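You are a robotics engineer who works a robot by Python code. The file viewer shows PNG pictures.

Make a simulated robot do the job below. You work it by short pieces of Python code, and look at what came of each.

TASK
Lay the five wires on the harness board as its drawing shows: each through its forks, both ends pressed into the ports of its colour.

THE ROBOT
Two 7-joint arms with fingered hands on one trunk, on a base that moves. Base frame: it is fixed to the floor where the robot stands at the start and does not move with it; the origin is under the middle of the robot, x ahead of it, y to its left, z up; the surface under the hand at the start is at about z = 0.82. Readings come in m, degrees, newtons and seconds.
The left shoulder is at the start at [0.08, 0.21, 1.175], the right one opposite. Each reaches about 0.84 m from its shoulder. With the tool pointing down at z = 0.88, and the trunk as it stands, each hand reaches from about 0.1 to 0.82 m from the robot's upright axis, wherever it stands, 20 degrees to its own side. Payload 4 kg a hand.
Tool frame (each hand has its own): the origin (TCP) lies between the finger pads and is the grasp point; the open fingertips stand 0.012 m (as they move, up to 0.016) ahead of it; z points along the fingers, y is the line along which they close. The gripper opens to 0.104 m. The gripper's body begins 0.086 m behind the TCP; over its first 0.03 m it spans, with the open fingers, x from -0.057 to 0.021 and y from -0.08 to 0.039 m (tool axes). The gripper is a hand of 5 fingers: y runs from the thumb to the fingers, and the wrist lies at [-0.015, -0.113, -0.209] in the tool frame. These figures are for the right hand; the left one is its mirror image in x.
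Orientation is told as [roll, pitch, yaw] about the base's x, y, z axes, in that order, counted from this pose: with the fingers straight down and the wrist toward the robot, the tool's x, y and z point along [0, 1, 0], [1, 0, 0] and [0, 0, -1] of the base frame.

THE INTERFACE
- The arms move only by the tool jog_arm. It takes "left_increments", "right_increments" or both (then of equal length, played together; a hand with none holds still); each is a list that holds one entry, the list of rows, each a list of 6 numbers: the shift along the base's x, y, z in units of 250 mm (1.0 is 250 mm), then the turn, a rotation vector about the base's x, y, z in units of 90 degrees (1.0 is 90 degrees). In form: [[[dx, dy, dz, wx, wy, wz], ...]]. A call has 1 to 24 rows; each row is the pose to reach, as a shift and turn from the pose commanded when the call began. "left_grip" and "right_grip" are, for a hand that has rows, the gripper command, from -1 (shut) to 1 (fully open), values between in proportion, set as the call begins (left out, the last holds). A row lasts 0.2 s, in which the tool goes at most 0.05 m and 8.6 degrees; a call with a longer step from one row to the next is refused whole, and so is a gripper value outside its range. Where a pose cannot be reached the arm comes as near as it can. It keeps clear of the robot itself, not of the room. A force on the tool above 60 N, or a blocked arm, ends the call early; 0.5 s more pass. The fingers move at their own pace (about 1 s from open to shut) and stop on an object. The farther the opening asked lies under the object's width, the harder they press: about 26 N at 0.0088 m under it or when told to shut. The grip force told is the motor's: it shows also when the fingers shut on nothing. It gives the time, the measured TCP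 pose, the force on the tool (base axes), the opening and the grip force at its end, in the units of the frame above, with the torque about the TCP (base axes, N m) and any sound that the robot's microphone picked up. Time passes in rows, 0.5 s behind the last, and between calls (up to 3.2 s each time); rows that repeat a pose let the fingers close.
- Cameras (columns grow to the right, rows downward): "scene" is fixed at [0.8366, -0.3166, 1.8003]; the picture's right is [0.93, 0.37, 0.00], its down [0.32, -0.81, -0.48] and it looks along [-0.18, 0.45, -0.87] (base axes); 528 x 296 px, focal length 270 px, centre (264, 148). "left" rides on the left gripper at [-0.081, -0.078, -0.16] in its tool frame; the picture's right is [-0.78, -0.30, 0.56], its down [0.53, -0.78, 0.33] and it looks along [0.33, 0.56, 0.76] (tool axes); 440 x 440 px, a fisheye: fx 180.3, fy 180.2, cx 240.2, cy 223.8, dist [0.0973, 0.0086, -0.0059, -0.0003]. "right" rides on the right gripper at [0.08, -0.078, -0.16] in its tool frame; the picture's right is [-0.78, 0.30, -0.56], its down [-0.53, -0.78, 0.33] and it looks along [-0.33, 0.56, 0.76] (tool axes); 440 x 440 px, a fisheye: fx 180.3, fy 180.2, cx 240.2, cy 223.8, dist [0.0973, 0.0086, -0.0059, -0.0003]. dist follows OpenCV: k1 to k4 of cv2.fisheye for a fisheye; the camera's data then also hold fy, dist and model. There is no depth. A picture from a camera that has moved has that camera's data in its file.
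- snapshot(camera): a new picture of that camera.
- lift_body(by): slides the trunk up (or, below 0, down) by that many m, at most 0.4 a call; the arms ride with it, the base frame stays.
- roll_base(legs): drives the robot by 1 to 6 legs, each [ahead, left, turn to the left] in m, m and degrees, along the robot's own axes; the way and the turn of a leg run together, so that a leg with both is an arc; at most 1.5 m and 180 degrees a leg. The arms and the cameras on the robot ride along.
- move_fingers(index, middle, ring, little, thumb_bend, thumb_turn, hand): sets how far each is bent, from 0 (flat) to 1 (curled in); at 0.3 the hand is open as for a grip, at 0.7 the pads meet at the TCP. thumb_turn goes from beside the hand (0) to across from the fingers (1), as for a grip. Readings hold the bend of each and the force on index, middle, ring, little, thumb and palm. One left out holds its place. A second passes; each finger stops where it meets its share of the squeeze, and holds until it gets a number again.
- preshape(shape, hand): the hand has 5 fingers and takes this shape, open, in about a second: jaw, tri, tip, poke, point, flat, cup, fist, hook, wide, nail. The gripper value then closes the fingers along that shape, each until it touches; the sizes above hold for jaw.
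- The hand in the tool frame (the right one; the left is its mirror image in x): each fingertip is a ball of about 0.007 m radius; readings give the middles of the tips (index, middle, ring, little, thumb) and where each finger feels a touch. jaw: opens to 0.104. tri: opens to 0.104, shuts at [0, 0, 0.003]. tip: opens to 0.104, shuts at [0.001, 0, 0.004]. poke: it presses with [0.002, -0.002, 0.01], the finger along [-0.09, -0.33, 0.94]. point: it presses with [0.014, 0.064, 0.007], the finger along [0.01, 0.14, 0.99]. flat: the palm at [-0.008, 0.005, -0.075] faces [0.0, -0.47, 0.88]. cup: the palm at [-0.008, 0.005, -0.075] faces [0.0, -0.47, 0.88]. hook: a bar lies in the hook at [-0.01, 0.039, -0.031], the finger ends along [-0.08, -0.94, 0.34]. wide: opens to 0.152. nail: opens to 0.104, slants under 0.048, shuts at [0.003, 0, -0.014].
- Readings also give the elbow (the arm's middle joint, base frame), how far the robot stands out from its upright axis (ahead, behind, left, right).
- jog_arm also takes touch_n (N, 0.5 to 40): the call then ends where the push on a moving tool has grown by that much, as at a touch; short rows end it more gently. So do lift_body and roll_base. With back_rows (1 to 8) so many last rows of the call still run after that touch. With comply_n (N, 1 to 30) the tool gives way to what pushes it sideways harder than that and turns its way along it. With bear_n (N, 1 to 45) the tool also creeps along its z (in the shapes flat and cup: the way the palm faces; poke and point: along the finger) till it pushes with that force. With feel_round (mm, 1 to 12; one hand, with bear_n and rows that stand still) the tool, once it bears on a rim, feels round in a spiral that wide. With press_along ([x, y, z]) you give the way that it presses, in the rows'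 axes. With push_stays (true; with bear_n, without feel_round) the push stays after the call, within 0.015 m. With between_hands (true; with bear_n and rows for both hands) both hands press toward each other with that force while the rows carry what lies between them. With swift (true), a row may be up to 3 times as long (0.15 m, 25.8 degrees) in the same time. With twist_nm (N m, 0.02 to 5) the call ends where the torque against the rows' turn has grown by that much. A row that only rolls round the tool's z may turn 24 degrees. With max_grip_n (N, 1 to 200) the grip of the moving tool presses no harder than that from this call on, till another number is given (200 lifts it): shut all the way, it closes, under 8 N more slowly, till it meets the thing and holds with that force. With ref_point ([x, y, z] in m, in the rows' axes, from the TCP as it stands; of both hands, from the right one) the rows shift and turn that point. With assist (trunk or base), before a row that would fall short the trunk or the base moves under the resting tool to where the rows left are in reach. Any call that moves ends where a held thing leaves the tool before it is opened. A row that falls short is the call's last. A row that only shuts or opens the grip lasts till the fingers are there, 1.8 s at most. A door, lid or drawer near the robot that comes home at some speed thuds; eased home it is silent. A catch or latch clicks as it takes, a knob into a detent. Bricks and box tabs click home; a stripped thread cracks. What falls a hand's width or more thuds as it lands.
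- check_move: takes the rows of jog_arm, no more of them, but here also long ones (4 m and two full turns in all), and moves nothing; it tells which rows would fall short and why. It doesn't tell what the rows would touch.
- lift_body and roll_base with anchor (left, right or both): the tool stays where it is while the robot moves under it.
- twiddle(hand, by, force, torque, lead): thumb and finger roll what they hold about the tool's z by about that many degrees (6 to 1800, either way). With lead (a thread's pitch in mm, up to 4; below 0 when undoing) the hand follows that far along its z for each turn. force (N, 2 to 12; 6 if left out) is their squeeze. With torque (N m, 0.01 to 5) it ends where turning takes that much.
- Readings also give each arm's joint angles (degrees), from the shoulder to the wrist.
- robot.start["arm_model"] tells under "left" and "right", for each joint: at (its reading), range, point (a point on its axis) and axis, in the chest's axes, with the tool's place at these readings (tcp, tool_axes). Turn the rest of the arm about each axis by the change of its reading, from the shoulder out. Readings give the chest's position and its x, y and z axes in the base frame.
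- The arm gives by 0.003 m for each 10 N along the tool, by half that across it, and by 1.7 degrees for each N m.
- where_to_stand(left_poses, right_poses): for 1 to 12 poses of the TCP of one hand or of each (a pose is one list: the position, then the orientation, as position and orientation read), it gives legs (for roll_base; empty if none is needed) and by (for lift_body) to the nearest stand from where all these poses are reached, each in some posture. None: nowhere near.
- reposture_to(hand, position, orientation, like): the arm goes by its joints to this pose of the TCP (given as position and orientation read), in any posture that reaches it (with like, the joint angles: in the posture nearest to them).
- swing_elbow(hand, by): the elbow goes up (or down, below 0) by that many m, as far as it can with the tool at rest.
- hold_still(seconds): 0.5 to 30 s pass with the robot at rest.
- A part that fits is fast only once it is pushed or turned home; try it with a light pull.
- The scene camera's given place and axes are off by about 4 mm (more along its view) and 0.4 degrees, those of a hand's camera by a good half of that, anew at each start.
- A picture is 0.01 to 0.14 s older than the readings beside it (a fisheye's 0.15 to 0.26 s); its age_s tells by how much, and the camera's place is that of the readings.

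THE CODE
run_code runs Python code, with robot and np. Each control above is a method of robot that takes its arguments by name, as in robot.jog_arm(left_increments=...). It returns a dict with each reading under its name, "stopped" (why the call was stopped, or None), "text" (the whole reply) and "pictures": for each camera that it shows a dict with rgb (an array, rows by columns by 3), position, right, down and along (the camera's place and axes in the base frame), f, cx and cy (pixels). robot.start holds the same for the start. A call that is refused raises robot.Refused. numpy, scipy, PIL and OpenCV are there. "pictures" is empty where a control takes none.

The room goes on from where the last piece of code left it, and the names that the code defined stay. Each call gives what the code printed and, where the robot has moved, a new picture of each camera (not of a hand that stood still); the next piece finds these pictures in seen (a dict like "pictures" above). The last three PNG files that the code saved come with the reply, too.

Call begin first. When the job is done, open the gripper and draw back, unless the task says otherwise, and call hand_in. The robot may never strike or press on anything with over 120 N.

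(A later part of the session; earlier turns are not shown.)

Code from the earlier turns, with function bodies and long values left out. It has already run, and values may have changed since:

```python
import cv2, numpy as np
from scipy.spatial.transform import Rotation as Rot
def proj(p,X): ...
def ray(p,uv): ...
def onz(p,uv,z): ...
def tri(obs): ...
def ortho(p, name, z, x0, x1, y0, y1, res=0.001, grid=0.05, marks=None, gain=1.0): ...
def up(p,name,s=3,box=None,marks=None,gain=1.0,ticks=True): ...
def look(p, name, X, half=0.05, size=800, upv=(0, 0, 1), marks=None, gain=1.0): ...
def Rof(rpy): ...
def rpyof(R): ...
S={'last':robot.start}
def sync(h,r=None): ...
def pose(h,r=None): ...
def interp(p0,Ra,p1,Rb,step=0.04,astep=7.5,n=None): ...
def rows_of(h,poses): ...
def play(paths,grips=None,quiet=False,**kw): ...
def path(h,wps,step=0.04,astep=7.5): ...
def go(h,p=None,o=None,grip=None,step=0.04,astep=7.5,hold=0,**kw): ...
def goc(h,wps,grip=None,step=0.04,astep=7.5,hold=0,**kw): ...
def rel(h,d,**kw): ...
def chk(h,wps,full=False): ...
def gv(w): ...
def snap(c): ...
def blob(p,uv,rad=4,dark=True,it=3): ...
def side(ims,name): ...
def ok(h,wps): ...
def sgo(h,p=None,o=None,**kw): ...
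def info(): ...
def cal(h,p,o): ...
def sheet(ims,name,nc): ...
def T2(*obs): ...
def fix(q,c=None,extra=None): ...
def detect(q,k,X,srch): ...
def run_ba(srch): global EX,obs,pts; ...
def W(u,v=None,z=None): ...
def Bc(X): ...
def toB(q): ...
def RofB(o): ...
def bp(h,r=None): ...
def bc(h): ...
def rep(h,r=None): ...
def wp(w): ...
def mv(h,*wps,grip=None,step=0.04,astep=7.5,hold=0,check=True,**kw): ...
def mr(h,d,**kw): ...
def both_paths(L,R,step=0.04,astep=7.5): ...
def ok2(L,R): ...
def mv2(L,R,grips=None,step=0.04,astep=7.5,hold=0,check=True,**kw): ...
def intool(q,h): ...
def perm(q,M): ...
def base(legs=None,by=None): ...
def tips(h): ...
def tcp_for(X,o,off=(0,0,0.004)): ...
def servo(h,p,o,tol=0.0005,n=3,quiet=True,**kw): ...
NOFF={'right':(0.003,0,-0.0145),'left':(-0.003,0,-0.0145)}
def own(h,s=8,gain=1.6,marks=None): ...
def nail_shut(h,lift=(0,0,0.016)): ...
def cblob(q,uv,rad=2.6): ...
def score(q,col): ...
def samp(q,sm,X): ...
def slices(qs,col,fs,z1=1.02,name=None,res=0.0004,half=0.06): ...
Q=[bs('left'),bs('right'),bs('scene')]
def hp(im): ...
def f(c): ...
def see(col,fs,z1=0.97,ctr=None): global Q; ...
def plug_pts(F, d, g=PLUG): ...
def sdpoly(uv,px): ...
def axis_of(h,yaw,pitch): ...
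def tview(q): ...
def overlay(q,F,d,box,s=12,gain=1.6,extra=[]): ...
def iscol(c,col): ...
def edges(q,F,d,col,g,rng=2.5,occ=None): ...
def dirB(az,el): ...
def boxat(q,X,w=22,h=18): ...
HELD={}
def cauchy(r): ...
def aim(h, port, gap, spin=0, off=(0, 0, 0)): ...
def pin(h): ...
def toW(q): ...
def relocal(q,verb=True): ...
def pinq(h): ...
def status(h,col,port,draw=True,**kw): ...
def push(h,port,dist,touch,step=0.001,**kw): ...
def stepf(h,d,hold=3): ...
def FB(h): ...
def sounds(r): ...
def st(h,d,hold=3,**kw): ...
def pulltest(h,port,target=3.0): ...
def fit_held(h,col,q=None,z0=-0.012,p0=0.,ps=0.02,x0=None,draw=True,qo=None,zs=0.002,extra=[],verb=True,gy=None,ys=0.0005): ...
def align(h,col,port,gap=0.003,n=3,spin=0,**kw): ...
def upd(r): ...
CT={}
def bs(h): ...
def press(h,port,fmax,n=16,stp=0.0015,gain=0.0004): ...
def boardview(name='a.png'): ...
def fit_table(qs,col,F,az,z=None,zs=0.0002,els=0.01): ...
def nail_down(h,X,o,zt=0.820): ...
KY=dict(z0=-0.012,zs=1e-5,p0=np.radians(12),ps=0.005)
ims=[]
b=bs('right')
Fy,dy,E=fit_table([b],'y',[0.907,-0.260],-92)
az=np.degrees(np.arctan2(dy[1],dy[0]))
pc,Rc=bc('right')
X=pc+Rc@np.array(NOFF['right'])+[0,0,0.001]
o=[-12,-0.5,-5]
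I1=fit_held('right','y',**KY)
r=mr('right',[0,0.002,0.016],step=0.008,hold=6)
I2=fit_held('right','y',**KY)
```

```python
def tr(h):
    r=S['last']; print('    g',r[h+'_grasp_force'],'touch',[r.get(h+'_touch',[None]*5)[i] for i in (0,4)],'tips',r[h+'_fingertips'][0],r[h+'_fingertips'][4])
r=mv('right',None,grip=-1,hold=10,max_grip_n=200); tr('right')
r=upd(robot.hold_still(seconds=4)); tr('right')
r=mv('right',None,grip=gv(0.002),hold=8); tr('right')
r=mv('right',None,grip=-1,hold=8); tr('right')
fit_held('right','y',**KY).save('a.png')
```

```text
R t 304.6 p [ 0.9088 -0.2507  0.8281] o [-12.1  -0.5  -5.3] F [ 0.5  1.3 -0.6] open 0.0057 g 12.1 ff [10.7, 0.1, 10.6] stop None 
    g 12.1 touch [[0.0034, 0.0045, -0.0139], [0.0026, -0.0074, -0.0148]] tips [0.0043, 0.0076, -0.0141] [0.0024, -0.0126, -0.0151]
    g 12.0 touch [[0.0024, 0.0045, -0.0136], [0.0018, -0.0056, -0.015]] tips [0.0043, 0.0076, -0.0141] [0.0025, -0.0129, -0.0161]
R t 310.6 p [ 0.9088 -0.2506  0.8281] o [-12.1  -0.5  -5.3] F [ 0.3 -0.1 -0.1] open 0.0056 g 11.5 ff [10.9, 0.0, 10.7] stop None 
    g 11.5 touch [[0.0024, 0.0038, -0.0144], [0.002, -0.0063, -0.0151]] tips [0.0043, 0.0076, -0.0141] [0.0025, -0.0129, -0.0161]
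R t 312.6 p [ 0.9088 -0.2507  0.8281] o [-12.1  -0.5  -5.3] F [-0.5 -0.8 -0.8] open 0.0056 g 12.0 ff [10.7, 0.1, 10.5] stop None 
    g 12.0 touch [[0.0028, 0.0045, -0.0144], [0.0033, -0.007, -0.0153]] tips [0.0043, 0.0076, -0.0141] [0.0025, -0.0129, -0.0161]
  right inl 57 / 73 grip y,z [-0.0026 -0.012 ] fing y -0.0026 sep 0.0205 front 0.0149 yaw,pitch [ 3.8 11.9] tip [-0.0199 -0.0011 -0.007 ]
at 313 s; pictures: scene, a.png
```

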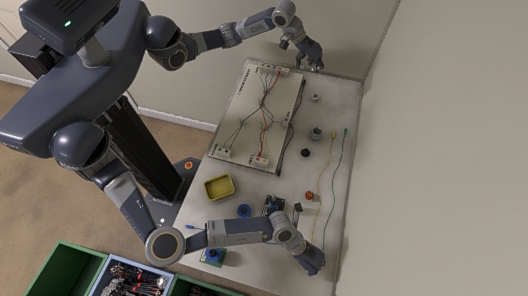

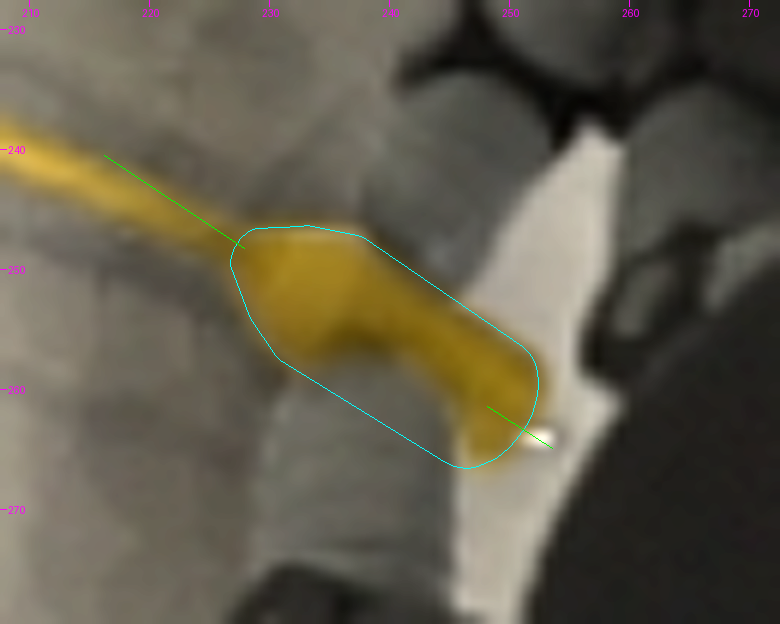

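```python
def regrip(h,o=None,bear=4):
    mr(h,[0,0,-0.010],step=0.004,hold=1,touch_n=2,quiet=True)
    mv(h,None,hold=4,bear_n=2,quiet=True)
    mv(h,None,grip=gv(0.020),hold=5,quiet=True)
    mv(h,None,hold=4,bear_n=bear); tr(h)
def shut_lift(h,bear=4,g0=5,g1=16):
    mv(h,None,grip=-1,hold=8,bear_n=bear,max_grip_n=g0); tr(h); print('   ',tips(h))
    for i in range(3):
        r=mr(h,[0,0,0.0015],hold=1,quiet=True); print('    F',np.round(FB(h),1),end=''); tr(h)
    r=mr(h,[0,0,0.012],step=0.004,hold=2); tr(h)
    if not r['stopped']: mv(h,None,grip=-1,hold=6,max_grip_n=g1); tr(h)
regrip('right'); shut_lift('right')
fit_held('right','y',**KY).save('a.png')
```

```text
R t 318.5 p [ 0.9087 -0.2519  0.8137] o [-12.   -0.8  -5.3] F [0.9 0.4 4.2] open 0.0195 g 0.0 ff [3.8, 0.1, 0.6] stop None 
    g 0.0 touch [[0.0058, 0.0133, -0.007], [0.0073, -0.0134, -0.0083]] tips [0.0024, 0.0167, -0.0141] [0.0031, -0.0184, -0.0157]
R t 320.5 p [ 0.9102 -0.2515  0.8136] o [-12.1  -0.8  -5.4] F [ 0.8 -1.   4.9] open 0.0091 g 5.1 ff [8.0, 0.0, 3.3] stop None 
    g 5.1 touch [[0.005, 0.0097, -0.0105], [0.003, -0.0077, -0.0158]] tips [0.0035, 0.0096, -0.0152] [0.0028, -0.0134, -0.0166]
    (array([ 0.9202, -0.2458,  0.8279]), array([ 0.8973, -0.2441,  0.8291]))
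    F [1.4 0.3 2.2]    g 5.0 touch [[0.006, 0.0086, -0.0108], [0.0028, -0.0062, -0.0163]] tips [0.0034, 0.0097, -0.0137] [0.0028, -0.0134, -0.0166]
    F [0.5 0.2 0.3]    g 3.1 touch [[0.0036, 0.0053, -0.0127], [0.0032, -0.0072, -0.0146]] tips [0.0034, 0.0097, -0.0137] [0.0022, -0.0124, -0.015]
    F [-0.2  0.7 -0.5]    g 3.2 touch [[0.0028, 0.0042, -0.0133], [0.0027, -0.0075, -0.0147]] tips [0.0034, 0.0097, -0.0137] [0.0022, -0.0124, -0.015]
R t 323.5 p [ 0.9091 -0.2515  0.8276] o [-12.   -0.4  -5.3] F [-0.5 -0.3  0.6] open 0.0085 g 2.8 ff [2.1, 0.0, 2.1] stop None 
    g 2.8 touch [[0.0028, 0.0037, -0.0136], [0.0029, -0.0074, -0.015]] tips [0.0034, 0.0097, -0.0137] [0.0022, -0.0124, -0.015]
R t 325.0 p [ 0.9091 -0.2515  0.8274] o [-12.   -0.4  -5.3] F [-0.   0.8 -0.7] open 0.0069 g 7.1 ff [6.6, 0.0, 6.3] stop None 
    g 7.1 touch [[0.0029, 0.0041, -0.0135], [0.003, -0.0072, -0.0146]] tips [0.0045, 0.01, -0.014] [0.0021, -0.0118, -0.0154]
  right inl 57 / 73 grip y,z [-0.0021 -0.012 ] fing y -0.0009 sep 0.0218 front 0.0137 yaw,pitch [ 3.8 11.9] tip [-0.0186 -0.0006 -0.0073]
at 325 s; pictures: scene, a.png
```

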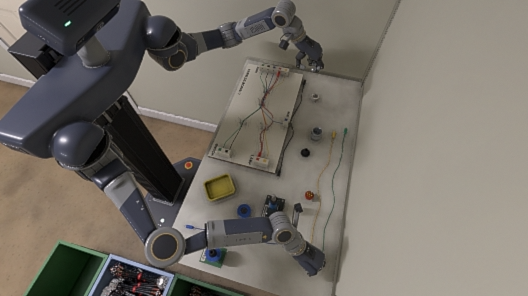

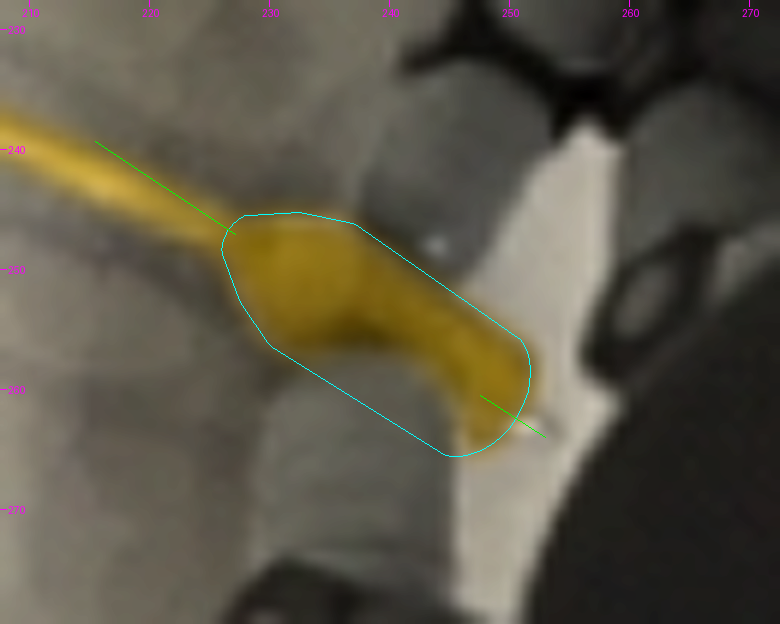

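```python
regrip('right',bear=1)
mv('right',None,grip=-1,hold=8,max_grip_n=5); tr('right'); print(FB('right'))
r=mr('right',[0,0,0.016],step=0.008,hold=2); tr('right')
if not r['stopped']: mv('right',None,grip=-1,hold=6,max_grip_n=16); tr('right')
fit_held('right','y',**KY).save('a.png')
```

```text
R t 330.6 p [ 0.908  -0.2525  0.8146] o [-12.   -0.4  -5.3] F [-0.1 -0.8  1.8] open 0.0194 g 0.0 ff [0.8, 0.0, 0.1] stop None 
    g 0.0 touch [[0.0056, 0.0129, -0.0072], None] tips [0.0032, 0.0169, -0.0143] [0.0021, -0.0179, -0.0152]
R t 333.2 p [ 0.9082 -0.2523  0.8147] o [-12.   -0.5  -5.3] F [-0.5  0.9  1.7] open 0.0071 g 5.0 ff [5.4, 0.1, 4.3] stop None 
    g 5.0 touch [[0.0036, 0.0055, -0.0118], [0.0033, -0.0071, -0.0151]] tips [0.0039, 0.0092, -0.0134] [0.0024, -0.0124, -0.0158]
[0.0525 0.0253 0.92  ]
R t 334.2 p [ 0.9077 -0.2528  0.8306] o [-12.   -0.4  -5.3] F [-0.8  0.1 -0.6] open 0.0072 g 2.8 ff [3.3, 0.0, 3.2] stop None 
    g 2.8 touch [[0.0022, 0.0037, -0.0123], [0.0033, -0.0068, -0.0142]] tips [0.0026, 0.0093, -0.014] [0.0027, -0.0127, -0.0142]
R t 335.7 p [ 0.9076 -0.2527  0.8304] o [-12.   -0.4  -5.3] F [ 1.2 -0.  -0.1] open 0.007 g 7.5 ff [6.1, 0.0, 6.0] stop None 
    g 7.5 touch [[0.0021, 0.0038, -0.0116], [0.0027, -0.0069, -0.0154]] tips [0.0034, 0.0084, -0.0146] [0.0027, -0.0127, -0.0142]
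  right inl 61 / 74 grip y,z [-0.0026 -0.012 ] fing y -0.0022 sep 0.0211 front 0.0137 yaw,pitch [ 2.8 11.9] tip [-0.0187 -0.0016 -0.0073]
at 336 s; pictures: scene, a.png
```

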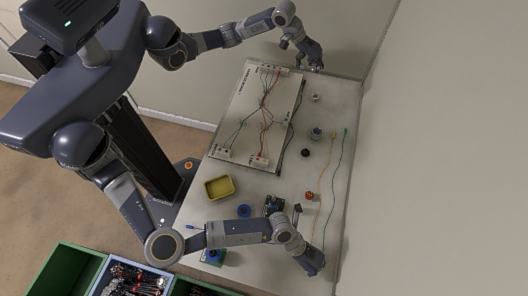

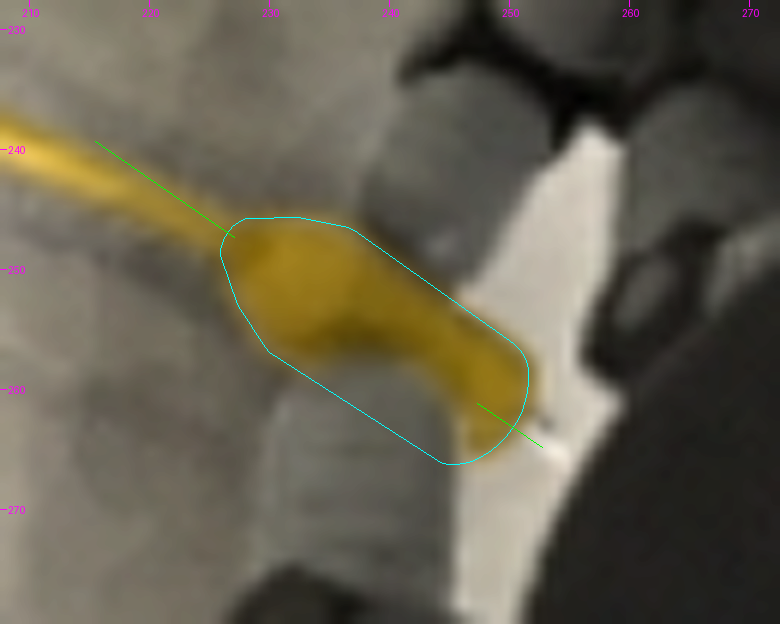

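```python
mr('right',[0,0,-0.008],step=0.004,quiet=True)
r=mv('right',None,grip=gv(0.0102),hold=5); tr('right'); I1=fit_held('right','y',**KY)
r=mv('right',None,grip=-1,hold=8,max_grip_n=16); tr('right'); I2=fit_held('right','y',**KY)
r=mv('right',None,hold=10); tr('right')
side([I1,I2],'a.png')
```

```text
R t 338.0 p [ 0.9078 -0.2524  0.8222] o [-12.   -0.4  -5.3] F [-1.  -0.7 -0.7] open 0.0107 g 0.1 ff [0.4, 0.0, 0.4] stop None 
    g 0.1 touch [[0.003, 0.0041, -0.0142], [0.0028, -0.0069, -0.0139]] tips [0.0034, 0.0106, -0.0138] [0.0029, -0.014, -0.0143]
  right inl 66 / 76 grip y,z [-0.0027 -0.012 ] fing y -0.0017 sep 0.0246 front 0.013 yaw,pitch [ 3. 12.] tip [-0.018  -0.0016 -0.0074]
R t 340.3 p [ 0.9077 -0.2523  0.8222] o [-12.   -0.4  -5.3] F [-0.1 -0.1  0.2] open 0.0057 g 15.9 ff [13.0, 0.0, 12.8] stop None 
    g 15.9 touch [[0.0091, 0.004, -0.0144], [0.0042, -0.007, -0.0168]] tips [0.0111, 0.0066, -0.0141] [0.0002, -0.0122, -0.0157]
  right inl 57 / 70 grip y,z [-0.0017 -0.012 ] fing y -0.0028 sep 0.0188 front 0.0111 yaw,pitch [29.6 12. ] tip [-0.0136  0.008  -0.0078]
R t 342.6 p [ 0.9077 -0.2524  0.8222] o [-12.   -0.4  -5.3] F [-0.  -0.5 -0.2] open 0.0062 g 15.6 ff [13.8, 0.0, 13.4] stop None 
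    g 15.6 touch [[0.0039, 0.0042, -0.0138], [0.0054, -0.0071, -0.0154]] tips [0.0047, 0.0095, -0.0136] [0.0063, -0.0119, -0.0163]
at 343 s; pictures: scene, right, a.png
```

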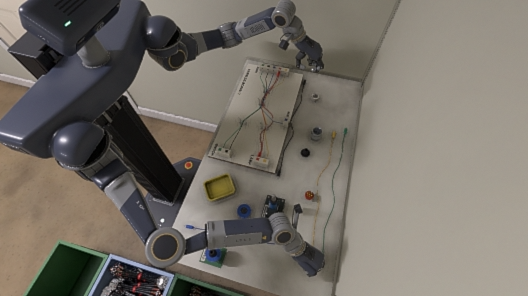

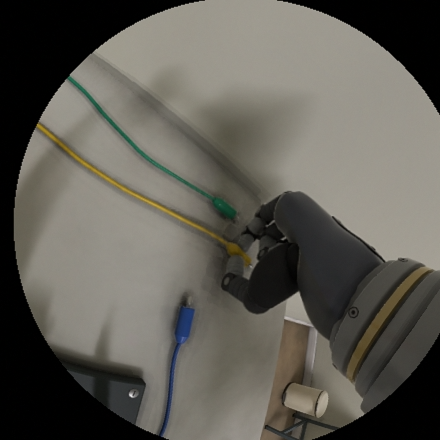

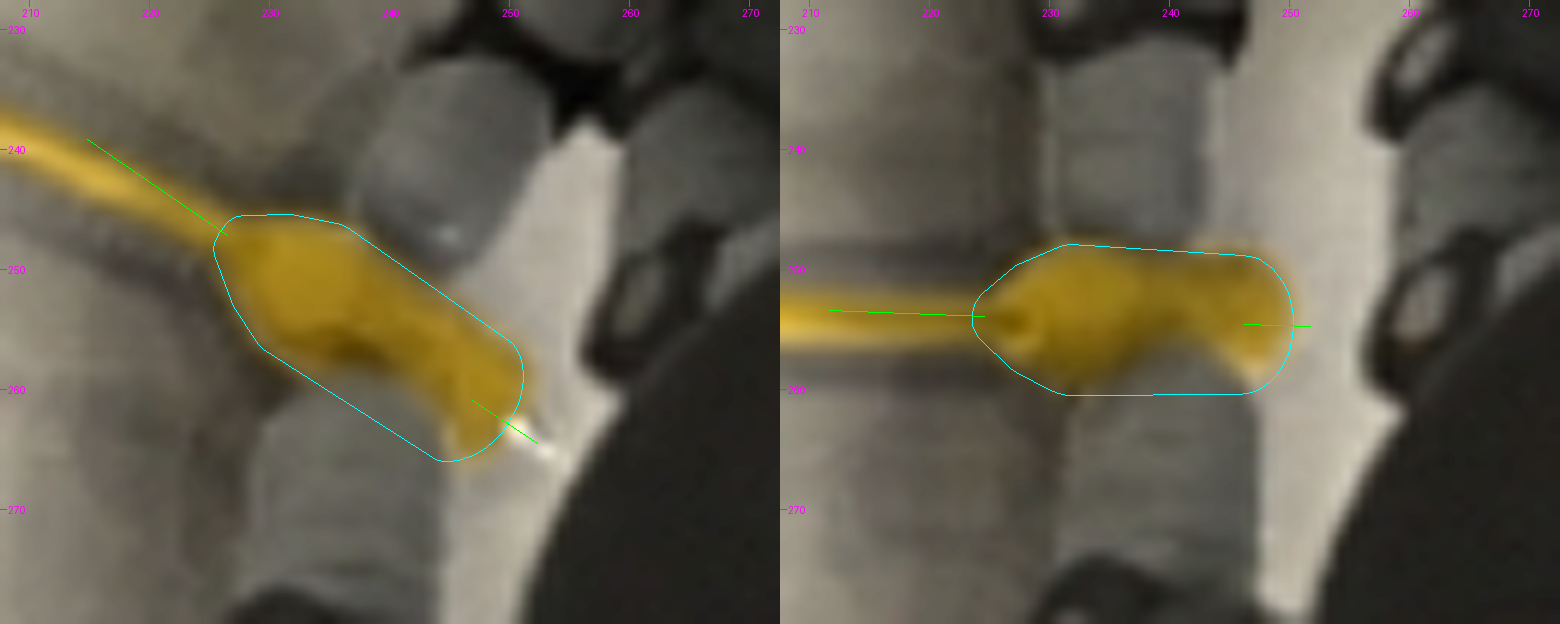

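```python
ims=[]
for i in range(4):
    upd(robot.hold_still(seconds=1.0)); tr('right'); I=fit_held('right','y',**KY)
    if i in (0,3): ims.append(I)
side(ims,'a.png')
```

```text
g 15.8 touch [[0.0041, 0.0042, -0.0146], [0.0047, -0.0077, -0.0156]] tips [0.0047, 0.0095, -0.0136] [0.0049, -0.0121, -0.0159]
  right inl 58 / 74 grip y,z [-0.0023 -0.012 ] fing y -0.0013 sep 0.0216 front 0.0124 yaw,pitch [-6.7 12. ] tip [-0.0173 -0.0048 -0.0076]
    g 15.8 touch [[0.0083, 0.0039, -0.0135], [0.0038, -0.0063, -0.0147]] tips [0.01, 0.0078, -0.0141] [0.0016, -0.0102, -0.016]
  right inl 59 / 69 grip y,z [-0.0019 -0.012 ] fing y -0.0012 sep 0.018 front 0.0111 yaw,pitch [15.8 12. ] tip [-0.0154  0.0034 -0.0078]
    g 16.1 touch [[0.0034, 0.005, -0.0139], [0.0042, -0.0074, -0.0148]] tips [0.0047, 0.0093, -0.0133] [0.0041, -0.0125, -0.0154]
  right inl 51 / 74 grip y,z [-0.0019 -0.012 ] fing y -0.0016 sep 0.0218 front 0.0134 yaw,pitch [-1.  11.9] tip [-0.0184 -0.0023 -0.0074]
    g 16.5 touch [[0.0028, 0.0042, -0.0137], [0.0037, -0.0064, -0.0148]] tips [0.0047, 0.0093, -0.0133] [0.0041, -0.0125, -0.0154]
  right inl 53 / 75 grip y,z [-0.0019 -0.012 ] fing y -0.0016 sep 0.0218 front 0.0134 yaw,pitch [-0.8 11.9] tip [-0.0184 -0.0022 -0.0074]
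at 347 s; pictures: scene, a.png
```

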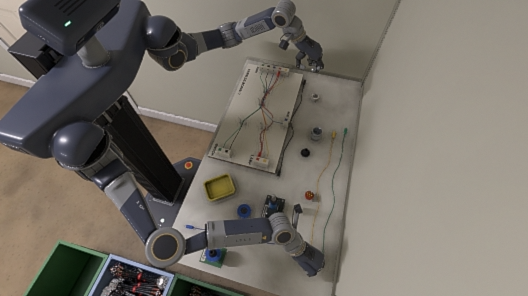

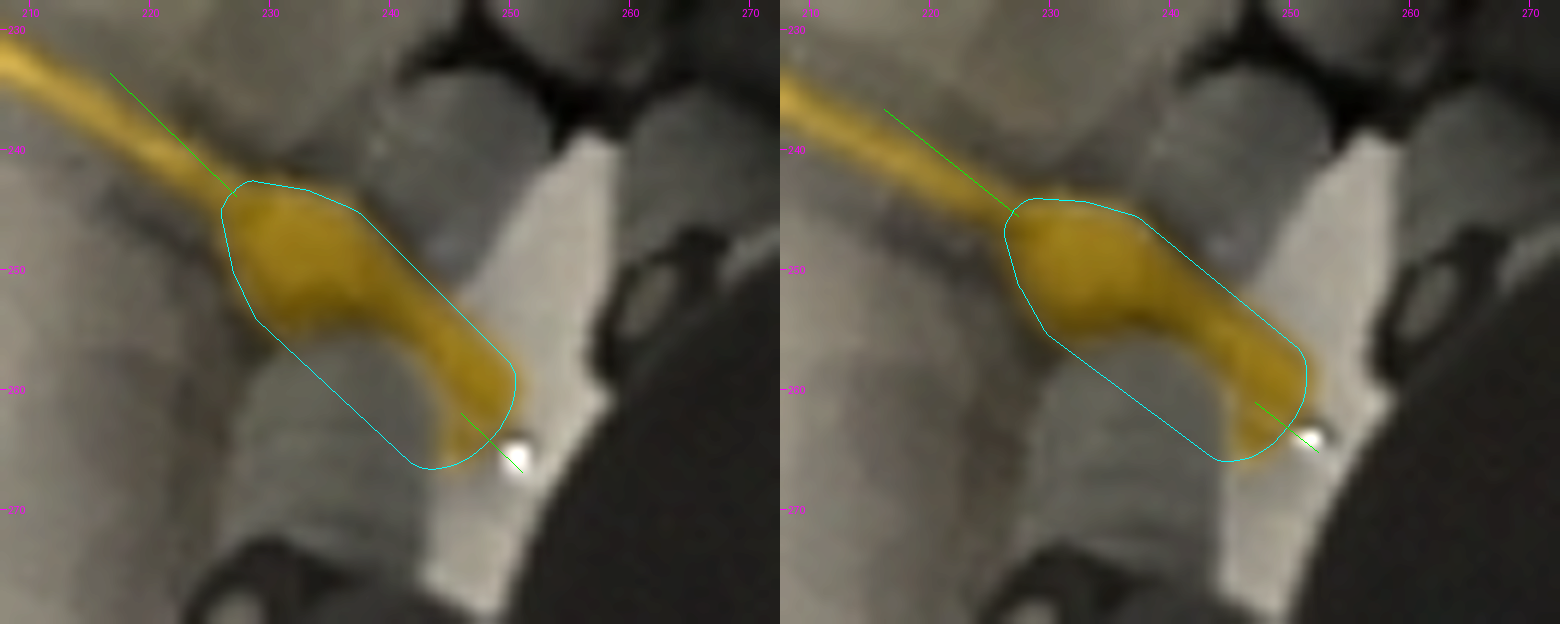

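```python
mv('right',None,grip=-1,hold=3,max_grip_n=10,quiet=True)
mv('right',([0.908,-0.262,0.845],[-12,0,0]),[0.912,-0.40,0.86],step=0.015,hold=2); tr('right')
fit_held('right','y',**KY)
mv('left',([0.80,0.30,1.03],[12,0,0]),([0.90,0.14,0.98],[12,0,0]),([0.90,0.13,0.90],[12,0,0]),hold=2); info()
a=bs('left'); ortho(a,'a.png',0.826,0.78,1.0,0.0,0.30,0.0003,0.02,gain=1.4);
```

```text
R t 350.7 p [ 0.9133 -0.3995  0.8601] o [-12.   -0.3  -0. ] F [-0.5 -0.1  1. ] open 0.0068 g 9.9 ff [9.3, 0.0, 9.0] stop None 
    g 9.9 touch [[0.0025, 0.0044, -0.0146], [0.0034, -0.007, -0.015]] tips [0.0037, 0.0088, -0.0143] [0.0038, -0.0118, -0.0154]
  right inl 54 / 77 grip y,z [-0.002 -0.012] fing y -0.0015 sep 0.0206 front 0.0141 yaw,pitch [ 1.8 11.9] tip [-0.0191 -0.0013 -0.0072]
L t 354.3 p [0.8996 0.1316 0.8989] o [12.   0.   0.2] F [-0.  -0.4  0.3] open 0.021 g 0.1 ff [0.0, 0.0, 0.1] stop None 
   left_elbow [0.5273, 0.35, 1.0697]
   right_elbow [0.5326, -0.354, 1.1002]
   left_joint angles [12.8, 73.1, -69.5, 54.5, 32.7, -72.9, 37.0]
   right_joint angles [38.6, 78.0, -86.2, 40.5, 64.3, -46.5, 4.8]
   stands out [0.766, 0.27, 0.367, 0.476]
   robot x, y, heading [0.2031, 0.0292, 4.8]
   chest position [0.2041, 0.0271, 1.1632]
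   trunk travel left (down, up) [-0.54, 0.3]
at 354 s; pictures: scene, right, left, a.png
```

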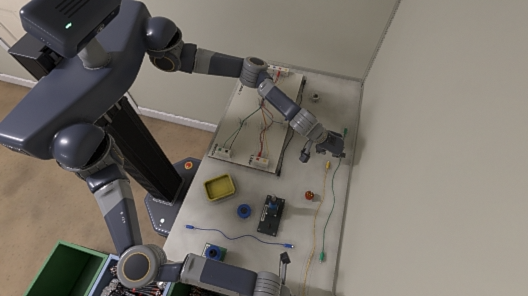

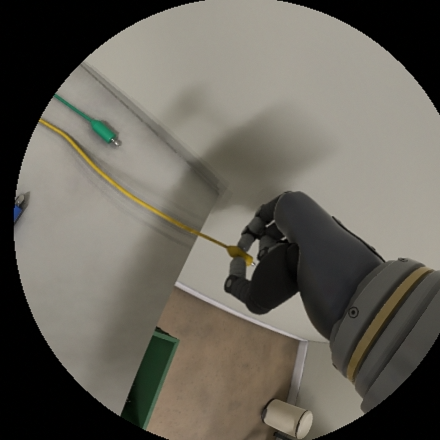

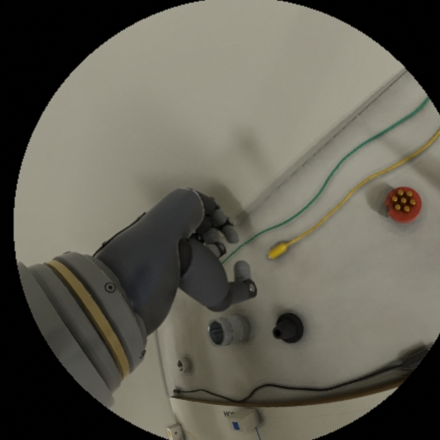

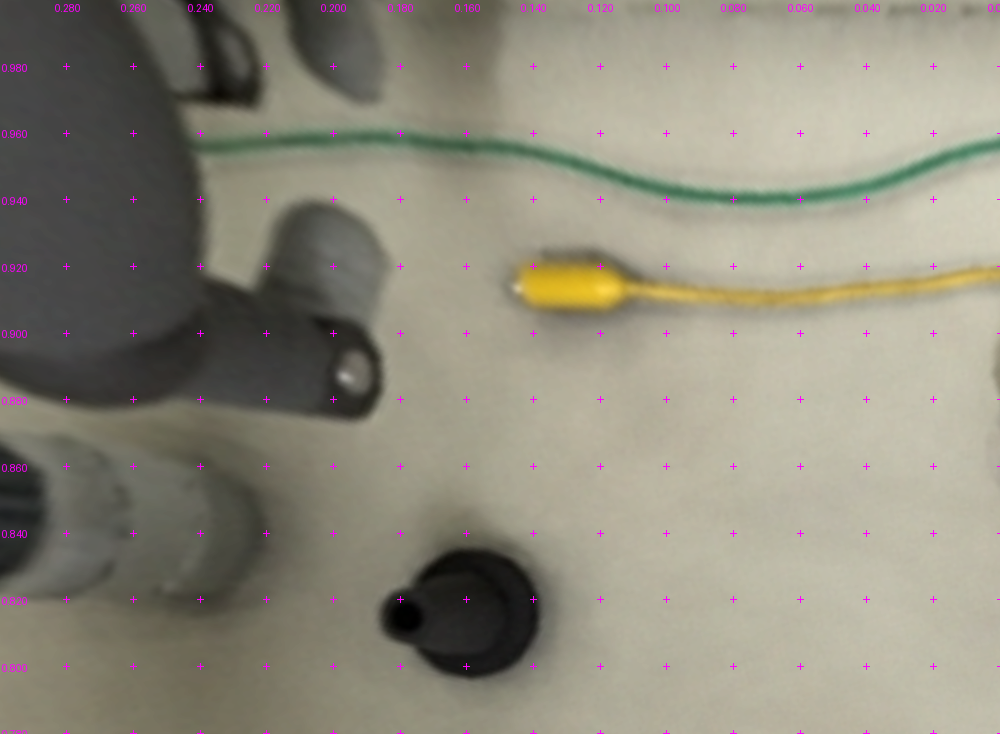

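```python
mv('left',([0.905,0.13,0.86],[12,0,0]),hold=2,quiet=True); a2=bs('left')
Fy,dy,E=fit_table([a,a2],'y',[0.914,0.141],90); az=np.degrees(np.arctan2(dy[1],dy[0]))
nail_down('left',Fy-dy*0.015,[12,0,az-90]); mv('left',None,hold=3,bear_n=4); tr('left'); I0=own('left')
mv('left',None,grip=-1,hold=8,bear_n=4,max_grip_n=5); tr('left'); print(tips('left'))
r=mr('left',[0,-0.002,0.012],step=0.008,hold=2); tr('left')
I1=fit_held('left','y',**KY); side([I0,I1],'a.png')
```

```text
n [72, 83] inl 110 F [0.9143 0.1389 0.8258] az,el [87.5  0.1]
  err [ 0.0001 -0.0026 -0.0105]
L t 358.5 p [0.9154 0.1293 0.8157] o [12.1  0.2 -2.6] F [0.1 1.  2.4] open 0.0213 g 0.0 ff [3.0, 0.0, 0.0] stop None 
  tips (array([0.9332, 0.1228, 0.8285]), array([0.8974, 0.1242, 0.8303]))
L t 359.5 p [0.9151 0.1293 0.8154] o [12.  -0.1 -2.5] F [0.9 0.4 4. ] open 0.0215 g 0.0 ff [3.6, 0.0, 0.1] stop None 
    g 0.0 touch [[-0.0058, 0.0135, -0.007], None] tips [-0.0028, 0.018, -0.0138] [-0.0027, -0.0178, -0.0154]
L t 362.3 p [0.9146 0.129  0.8144] o [12.  -0.1 -2.6] F [ 0.5 -1.1  4.7] open 0.0091 g 5.2 ff [8.3, 0.0, 3.9] stop None 
    g 5.2 touch [[-0.0038, 0.0089, -0.0102], [-0.0034, -0.0075, -0.0145]] tips [-0.0038, 0.0106, -0.0151] [-0.0034, -0.0136, -0.0161]
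(array([0.9248, 0.1217, 0.8284]), array([0.9006, 0.123 , 0.8294]))
L t 363.2 p [0.9142 0.1287 0.8253] o [12.1  0.1 -2.5] F [ 1.3 -0.5 -0.1] open 0.0077 g 2.7 ff [2.2, 0.1, 2.3] stop None 
    g 2.7 touch [[-0.0037, 0.0048, -0.0137], [-0.0024, -0.0067, -0.0141]] tips [-0.0037, 0.0102, -0.0143] [-0.0022, -0.0127, -0.0156]
  left inl 70 / 74 grip y,z [-0.0014 -0.012 ] fing y -0.0012 sep 0.0229 front 0.0143 yaw,pitch [-1.1 12. ] tip [ 0.0193 -0.0019 -0.0072]
at 363 s; pictures: scene, left, a.png
```

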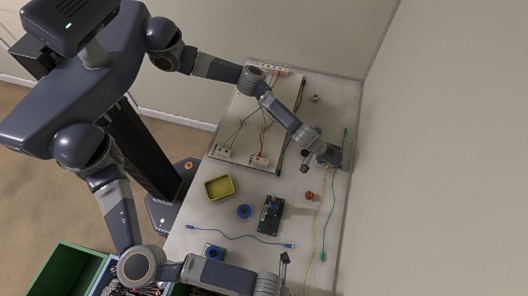

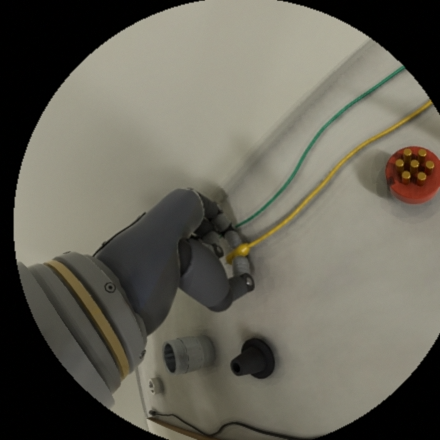

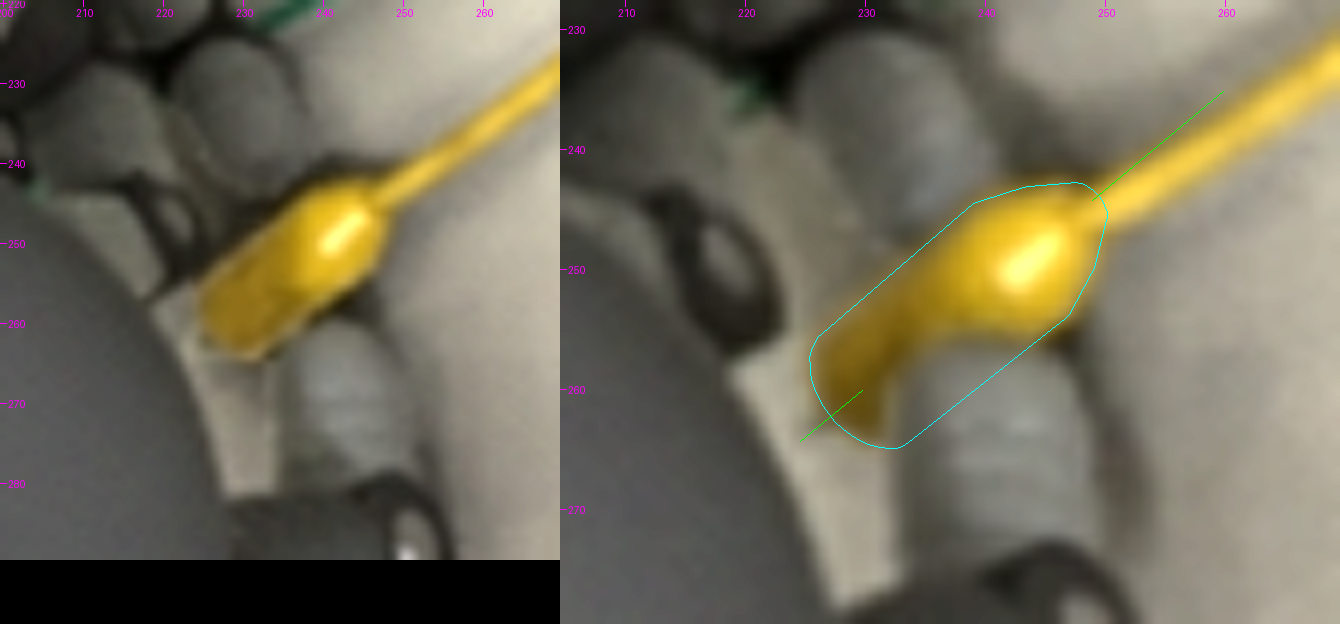

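```python
def reset_grip(h,w=0.0102):
    r=mv(h,None,grip=gv(w),hold=5,quiet=True); tr(h)
    for g in (4,7,10):
        r=mv(h,None,grip=-1,hold=5,max_grip_n=g,quiet=True); tr(h)
mr('left',[0,0,-0.004],quiet=True)
reset_grip('left')
fit_held('left','y',**KY).save('a.png')
```

```text
g 0.1 touch [[-0.0038, 0.0048, -0.0141], [-0.0032, -0.0064, -0.0134]] tips [-0.0037, 0.0109, -0.0142] [-0.0015, -0.014, -0.0151]
    g 2.9 touch [[-0.0029, 0.0045, -0.0131], [-0.0037, -0.0071, -0.0146]] tips [-0.0021, 0.0101, -0.0139] [-0.0022, -0.0134, -0.0149]
    g 3.6 touch [[-0.0024, 0.0052, -0.0129], [-0.003, -0.0069, -0.0136]] tips [-0.0021, 0.0101, -0.0139] [-0.0022, -0.0134, -0.0149]
    g 4.5 touch [[-0.0017, 0.0038, -0.0113], [-0.0035, -0.0072, -0.0131]] tips [-0.0045, 0.0101, -0.0144] [-0.0022, -0.0134, -0.0149]
  left inl 59 / 70 grip y,z [-0.0013 -0.012 ] fing y -0.0017 sep 0.0235 front 0.0143 yaw,pitch [ 3. 12.] tip [ 0.0193 -0.0002 -0.0072]
at 369 s; pictures: scene, left, a.png
```

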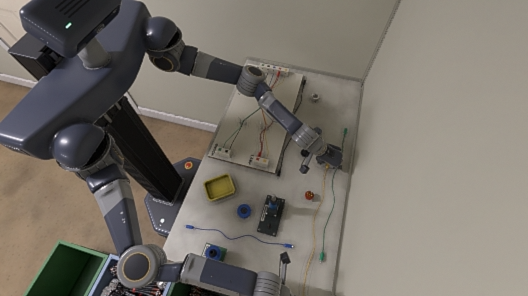

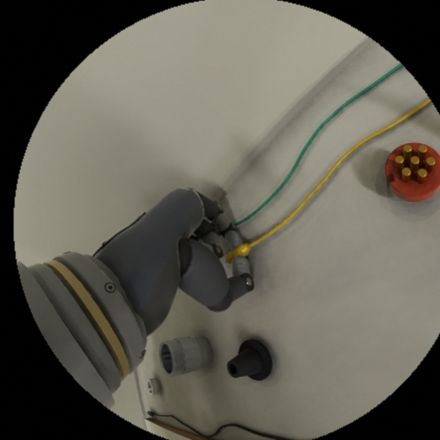

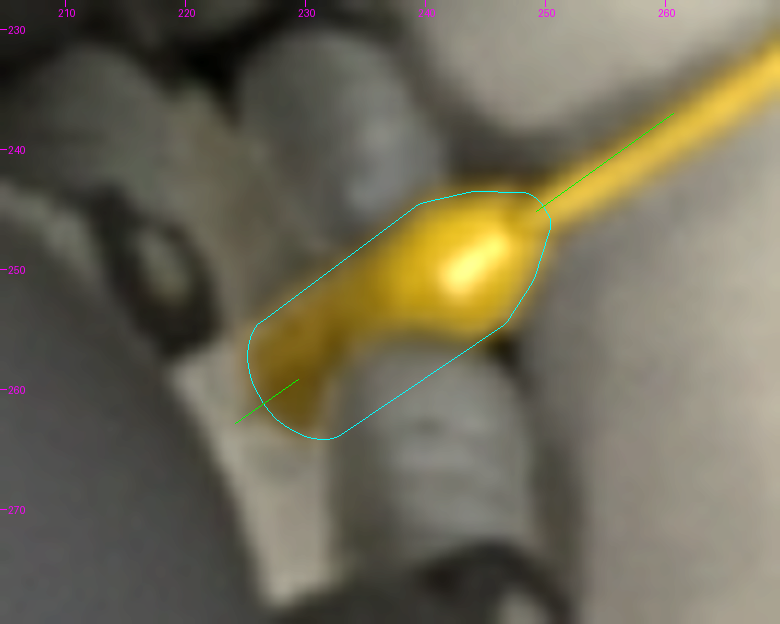

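```python
r=mv('left',None,grip=gv(0.0102),hold=5,quiet=True); tr('left')
r=mv('left',None,grip=-1,hold=8,max_grip_n=16); tr('left')
for i in range(4):
    upd(robot.hold_still(seconds=1.0)); tr('left')
fit_held('left','y',**KY).save('a.png')
```

```text
g 0.0 touch [[-0.0041, 0.005, -0.0132], [-0.0031, -0.0066, -0.0136]] tips [-0.0043, 0.0107, -0.0128] [-0.0023, -0.0144, -0.0145]
L t 372.8 p [0.9143 0.1281 0.8208] o [12.1  0.2 -2.5] F [ 0.3 -0.2  0.8] open 0.0067 g 16.1 ff [13.7, 0.0, 13.6] stop None 
    g 16.1 touch [[-0.0026, 0.0053, -0.0106], [-0.0024, -0.0059, -0.0127]] tips [-0.0034, 0.0096, -0.014] [-0.002, -0.0114, -0.0162]
    g 15.9 touch [[-0.0014, 0.0049, -0.0107], [-0.0017, -0.0063, -0.0128]] tips [-0.0028, 0.0098, -0.0129] [-0.002, -0.0114, -0.0162]
    g 15.9 touch [[-0.0019, 0.0047, -0.0106], [-0.002, -0.0063, -0.013]] tips [-0.0028, 0.0098, -0.0129] [-0.002, -0.0114, -0.0162]
    g 16.3 touch [[-0.0022, 0.0048, -0.011], [-0.0019, -0.0064, -0.0129]] tips [-0.0028, 0.0098, -0.0141] [-0.002, -0.0114, -0.0162]
    g 15.4 touch [[-0.0021, 0.0048, -0.0105], [-0.0019, -0.006, -0.0136]] tips [-0.0028, 0.0098, -0.0141] [-0.002, -0.0114, -0.0162]
  left inl 48 / 64 grip y,z [-0.0008 -0.012 ] fing y -0.0008 sep 0.0212 front 0.0153 yaw,pitch [ 7.4 12. ] tip [ 0.0201  0.0023 -0.007 ]
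at 377 s; pictures: scene, a.png
```

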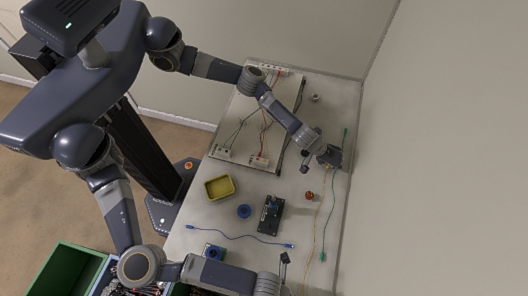

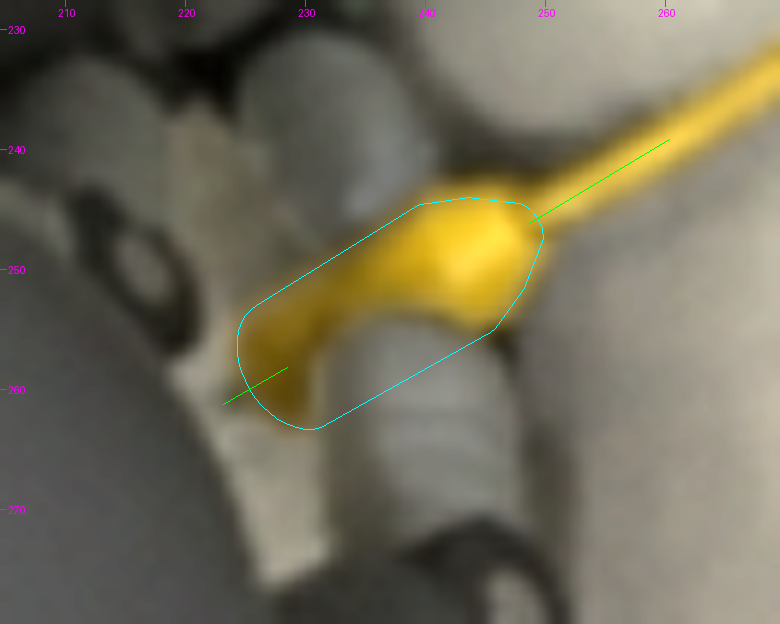

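```python
mv('left',None,grip=-1,hold=2,max_grip_n=11,quiet=True)
mv2([([0.912,0.125,0.88],[12,0,0]),[0.905,0.12,1.03]],[[0.912,-0.392,0.89],[0.905,-0.385,1.03]],step=0.02,hold=1)
mv2([[0.89,0.515,1.03]],[[0.89,0.01,1.03]],step=0.025,hold=1); info(); tr('left'); tr('right')
```

```text
L t 381.2 p [0.9051 0.1221 1.028 ] o [12.2  0.1  0.1] F [0.9 0.1 1. ] open 0.0064 g 11.9 ff [9.8, 0.0, 8.7] stop None 
R t 381.2 p [ 0.9055 -0.3845  1.0292] o [-12.   -0.3  -0. ] F [-0.7 -0.6  1.1] open 0.0067 g 9.8 ff [8.5, 0.0, 8.3] stop None 
L t 385.8 p [0.8901 0.5152 1.0274] o [12.1  0.1  0.1] F [-0.3  1.  -0.8] open 0.0064 g 11.0 ff [8.9, 0.0, 7.8] stop None 
R t 385.8 p [0.8915 0.01   1.0315] o [-12.1  -0.3  -0. ] F [0.1 0.1 0.2] open 0.0067 g 10.0 ff [8.0, 0.0, 8.0] stop None 
   left_elbow [0.4541, 0.4748, 1.1369]
   right_elbow [0.5954, -0.1372, 1.2042]
   left_joint angles [42.5, 86.2, -51.5, 35.0, 53.9, -68.9, -18.1]
   right_joint angles [-6.0, 97.2, -88.1, 40.0, 58.7, -78.0, 43.9]
   stands out [0.742, 0.27, 0.553, 0.279]
   robot x, y, heading [0.2031, 0.0292, 4.8]
   chest position [0.2048, 0.0311, 1.1695]
   trunk travel left (down, up) [-0.54, 0.3]
    g 11.0 touch [[-0.0023, 0.0046, -0.0106], [-0.0029, -0.0066, -0.0115]] tips [-0.0038, 0.0087, -0.015] [-0.0034, -0.0126, -0.0141]
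    g 10.0 touch [[0.0029, 0.0051, -0.0146], [0.0029, -0.007, -0.0148]] tips [0.0037, 0.0088, -0.0143] [0.0028, -0.0121, -0.0155]
at 386 s; pictures: scene, right, left
```

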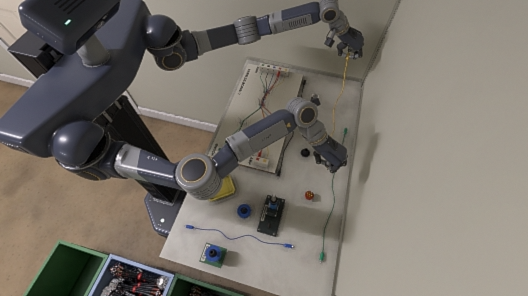

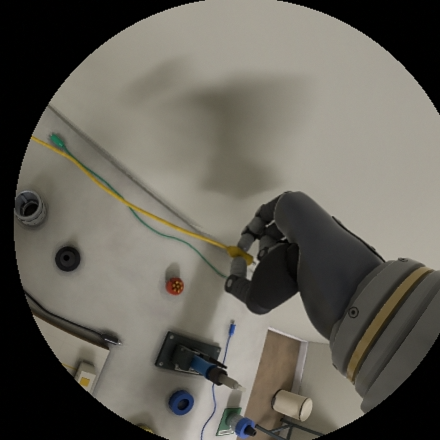

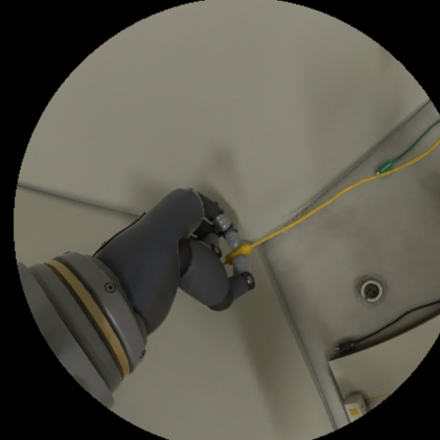

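```python
mv2([[0.80,0.52,1.03],[0.72,0.52,1.03]],[[0.80,0.03,1.03],[0.72,0.03,1.03]],step=0.025,hold=1,quiet=True)
base([[-0.09,0,0]],0.10); rep('left'); rep('right'); info()
for L,R in [([([0.66,0.36,1.20],[0,0,30])],[([0.56,0.17,1.08],[0,0,35])]),
            ([([0.68,0.36,1.17],[0,15,25])],[([0.58,0.18,1.08],[0,-10,35])]),
            ([([0.58,0.36,1.08],[0,-10,-35])],[([0.68,0.18,1.17],[0,15,-25])])]:
    print(ok2(L,R))
```

```text
roll None [0.1115, 0.0217, 5.2]
lift None [0.1165, 0.0221, 1.2674]
L t 392.0 p [0.6304 0.5208 1.127 ] o [12.1  0.1  0.1] F [-0.1 -0.7  0.1] open 0.0064 g 11.0 ff [10.0, 0.0, 8.8] stop None 
R t 392.0 p [0.6319 0.0294 1.1303] o [-12.1  -0.3  -0.1] F [ 1.1  0.4 -0.4] open 0.0067 g 9.8 ff [7.9, 0.0, 7.9] stop None 
   left_elbow [0.2226, 0.5111, 1.1589]
   right_elbow [0.5071, -0.1964, 1.3121]
   left_joint angles [71.5, 71.6, -50.3, 82.7, 54.5, -86.0, -10.1]
   right_joint angles [3.8, 99.1, -85.4, 84.4, 59.4, -98.3, 72.3]
   stands out [0.572, 0.27, 0.558, 0.303]
   robot x, y, heading [0.1117, 0.0218, 5.2]
   chest position [0.1165, 0.0221, 1.2674]
   trunk travel left (down, up) [-0.643, 0.197]
True
True
True
at 392 s; pictures: scene, right, left
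```

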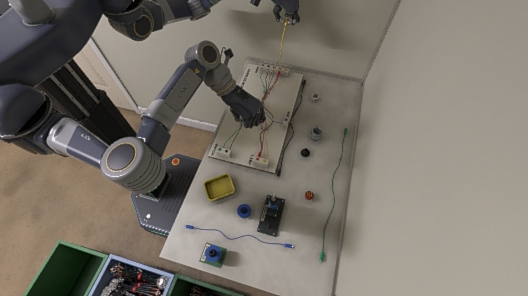

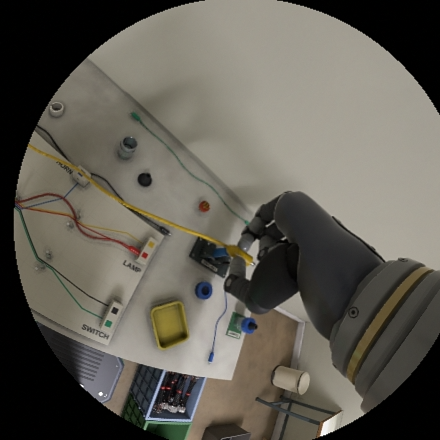

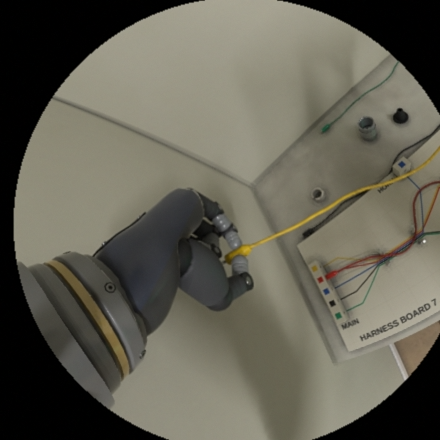

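```python
def camat(h,p,o):
    R=Rof(o); M=R@Rot.from_rotvec(CT[h][3:]).as_matrix(); q=dict(Q[0] if h=='left' else Q[1]); q.update(position=np.asarray(p)+R@CT[h][:3],right=M[:,0],down=M[:,1],along=M[:,2]); return q
def predict(hobs,po,oo,ph,oh):
    q=camat(hobs,po,oo); X=np.asarray(ph)+Rof(oh)@[0,0,-0.012]; print('px',proj(q,X),'cam in tool',Rof(oh).T@(q['position']-X))
predict('right',[0.60,0.20,1.09],[0,-15,35],[0.66,0.36,1.16],[0,0,40])
predict('right',[0.62,0.22,1.08],[0,-15,30],[0.66,0.38,1.16],[0,0,35])
predict('right',[0.62,0.22,1.08],[10,-15,30],[0.68,0.36,1.17],[0,0,30])
print(ok2([([0.68,0.36,1.17],[0,0,30])],[([0.62,0.22,1.08],[10,-15,30])]))
for h in ('left','right'):
    for g in (13,16): mv(h,None,grip=-1,hold=4,max_grip_n=g,quiet=True)
    tr(h)
```

```text
px [234.1135 108.1343] cam in tool [ 0.0063 -0.2585 -0.0523]
px [220.6752  92.6283] cam in tool [-0.0178 -0.2342 -0.0423]
px [230.8538 104.7736] cam in tool [-0.0398 -0.2421 -0.0434]
True
    g 16.5 touch [[-0.003, 0.0046, -0.0095], [-0.0031, -0.0058, -0.0119]] tips [-0.0057, 0.0088, -0.0136] [-0.0034, -0.0119, -0.0148]
    g 16.4 touch [[0.0034, 0.0052, -0.0136], [0.0034, -0.0059, -0.015]] tips [0.0037, 0.0088, -0.0143] [0.0032, -0.011, -0.0145]
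at 397 s; pictures: scene
```

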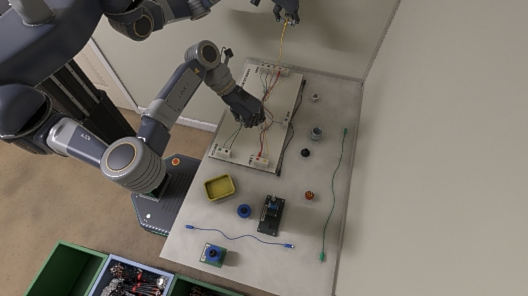

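```python
mv2([([0.66,0.365,1.17],[0,0,37])],[([0.60,0.20,1.10],[0,-15,35])],step=0.025,astep=5,hold=4); info()
a=bs('left'); b=bs('right'); up(b,'b.png',2)
def otherview(q_obs,q_own):
    z=dict(q_obs); z['tcp']=q_own['tcp']; return tview(z)
to=otherview(b,a); print(to['position'])
I1=fit_held('left','y',a,z0=-0.010,zs=1e-5,p0=np.radians(4),ps=0.005); H_=HELD['left']
I2=overlay(to,H_['F'],H_['d'],boxat(to,H_['F']-H_['d']*0.012,30,24),gain=1.8)
side([I1,I2],'a.png')
```

```text
L t 401.3 p [0.6592 0.3638 1.1715] o [ 0.2  0.1 36.7] F [-0.3 -0.3  0.5] open 0.0046 g 15.4 ff [14.3, 0.0, 13.9] stop None 
R t 401.3 p [0.599  0.2005 1.0995] o [ -0.1 -15.   34.8] F [ 0.3  0.2 -0.6] open 0.0061 g 15.9 ff [15.2, 0.1, 14.6] stop None 
   left_elbow [0.3251, 0.484, 1.1965]
   right_elbow [0.5071, -0.1602, 1.2637]
   left_joint angles [50.1, 78.3, -52.0, 91.6, 39.7, -108.8, 51.7]
   right_joint angles [-3.1, 89.0, -88.0, 87.8, 42.8, -65.2, 65.7]
   stands out [0.6, 0.27, 0.521, 0.276]
   robot x, y, heading [0.1117, 0.0218, 5.2]
   chest position [0.1155, 0.0208, 1.2692]
   trunk travel left (down, up) [-0.643, 0.197]
[-0.0132 -0.2575 -0.0617]
  left inl 59 / 75 grip y,z [-0.0007 -0.01  ] fing y -0.0015 sep 0.019 front 0.0128 yaw,pitch [10.8  4. ] tip [ 0.0178  0.0034 -0.0085]
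at 402 s; pictures: scene, right, left, b.png, a.png
```

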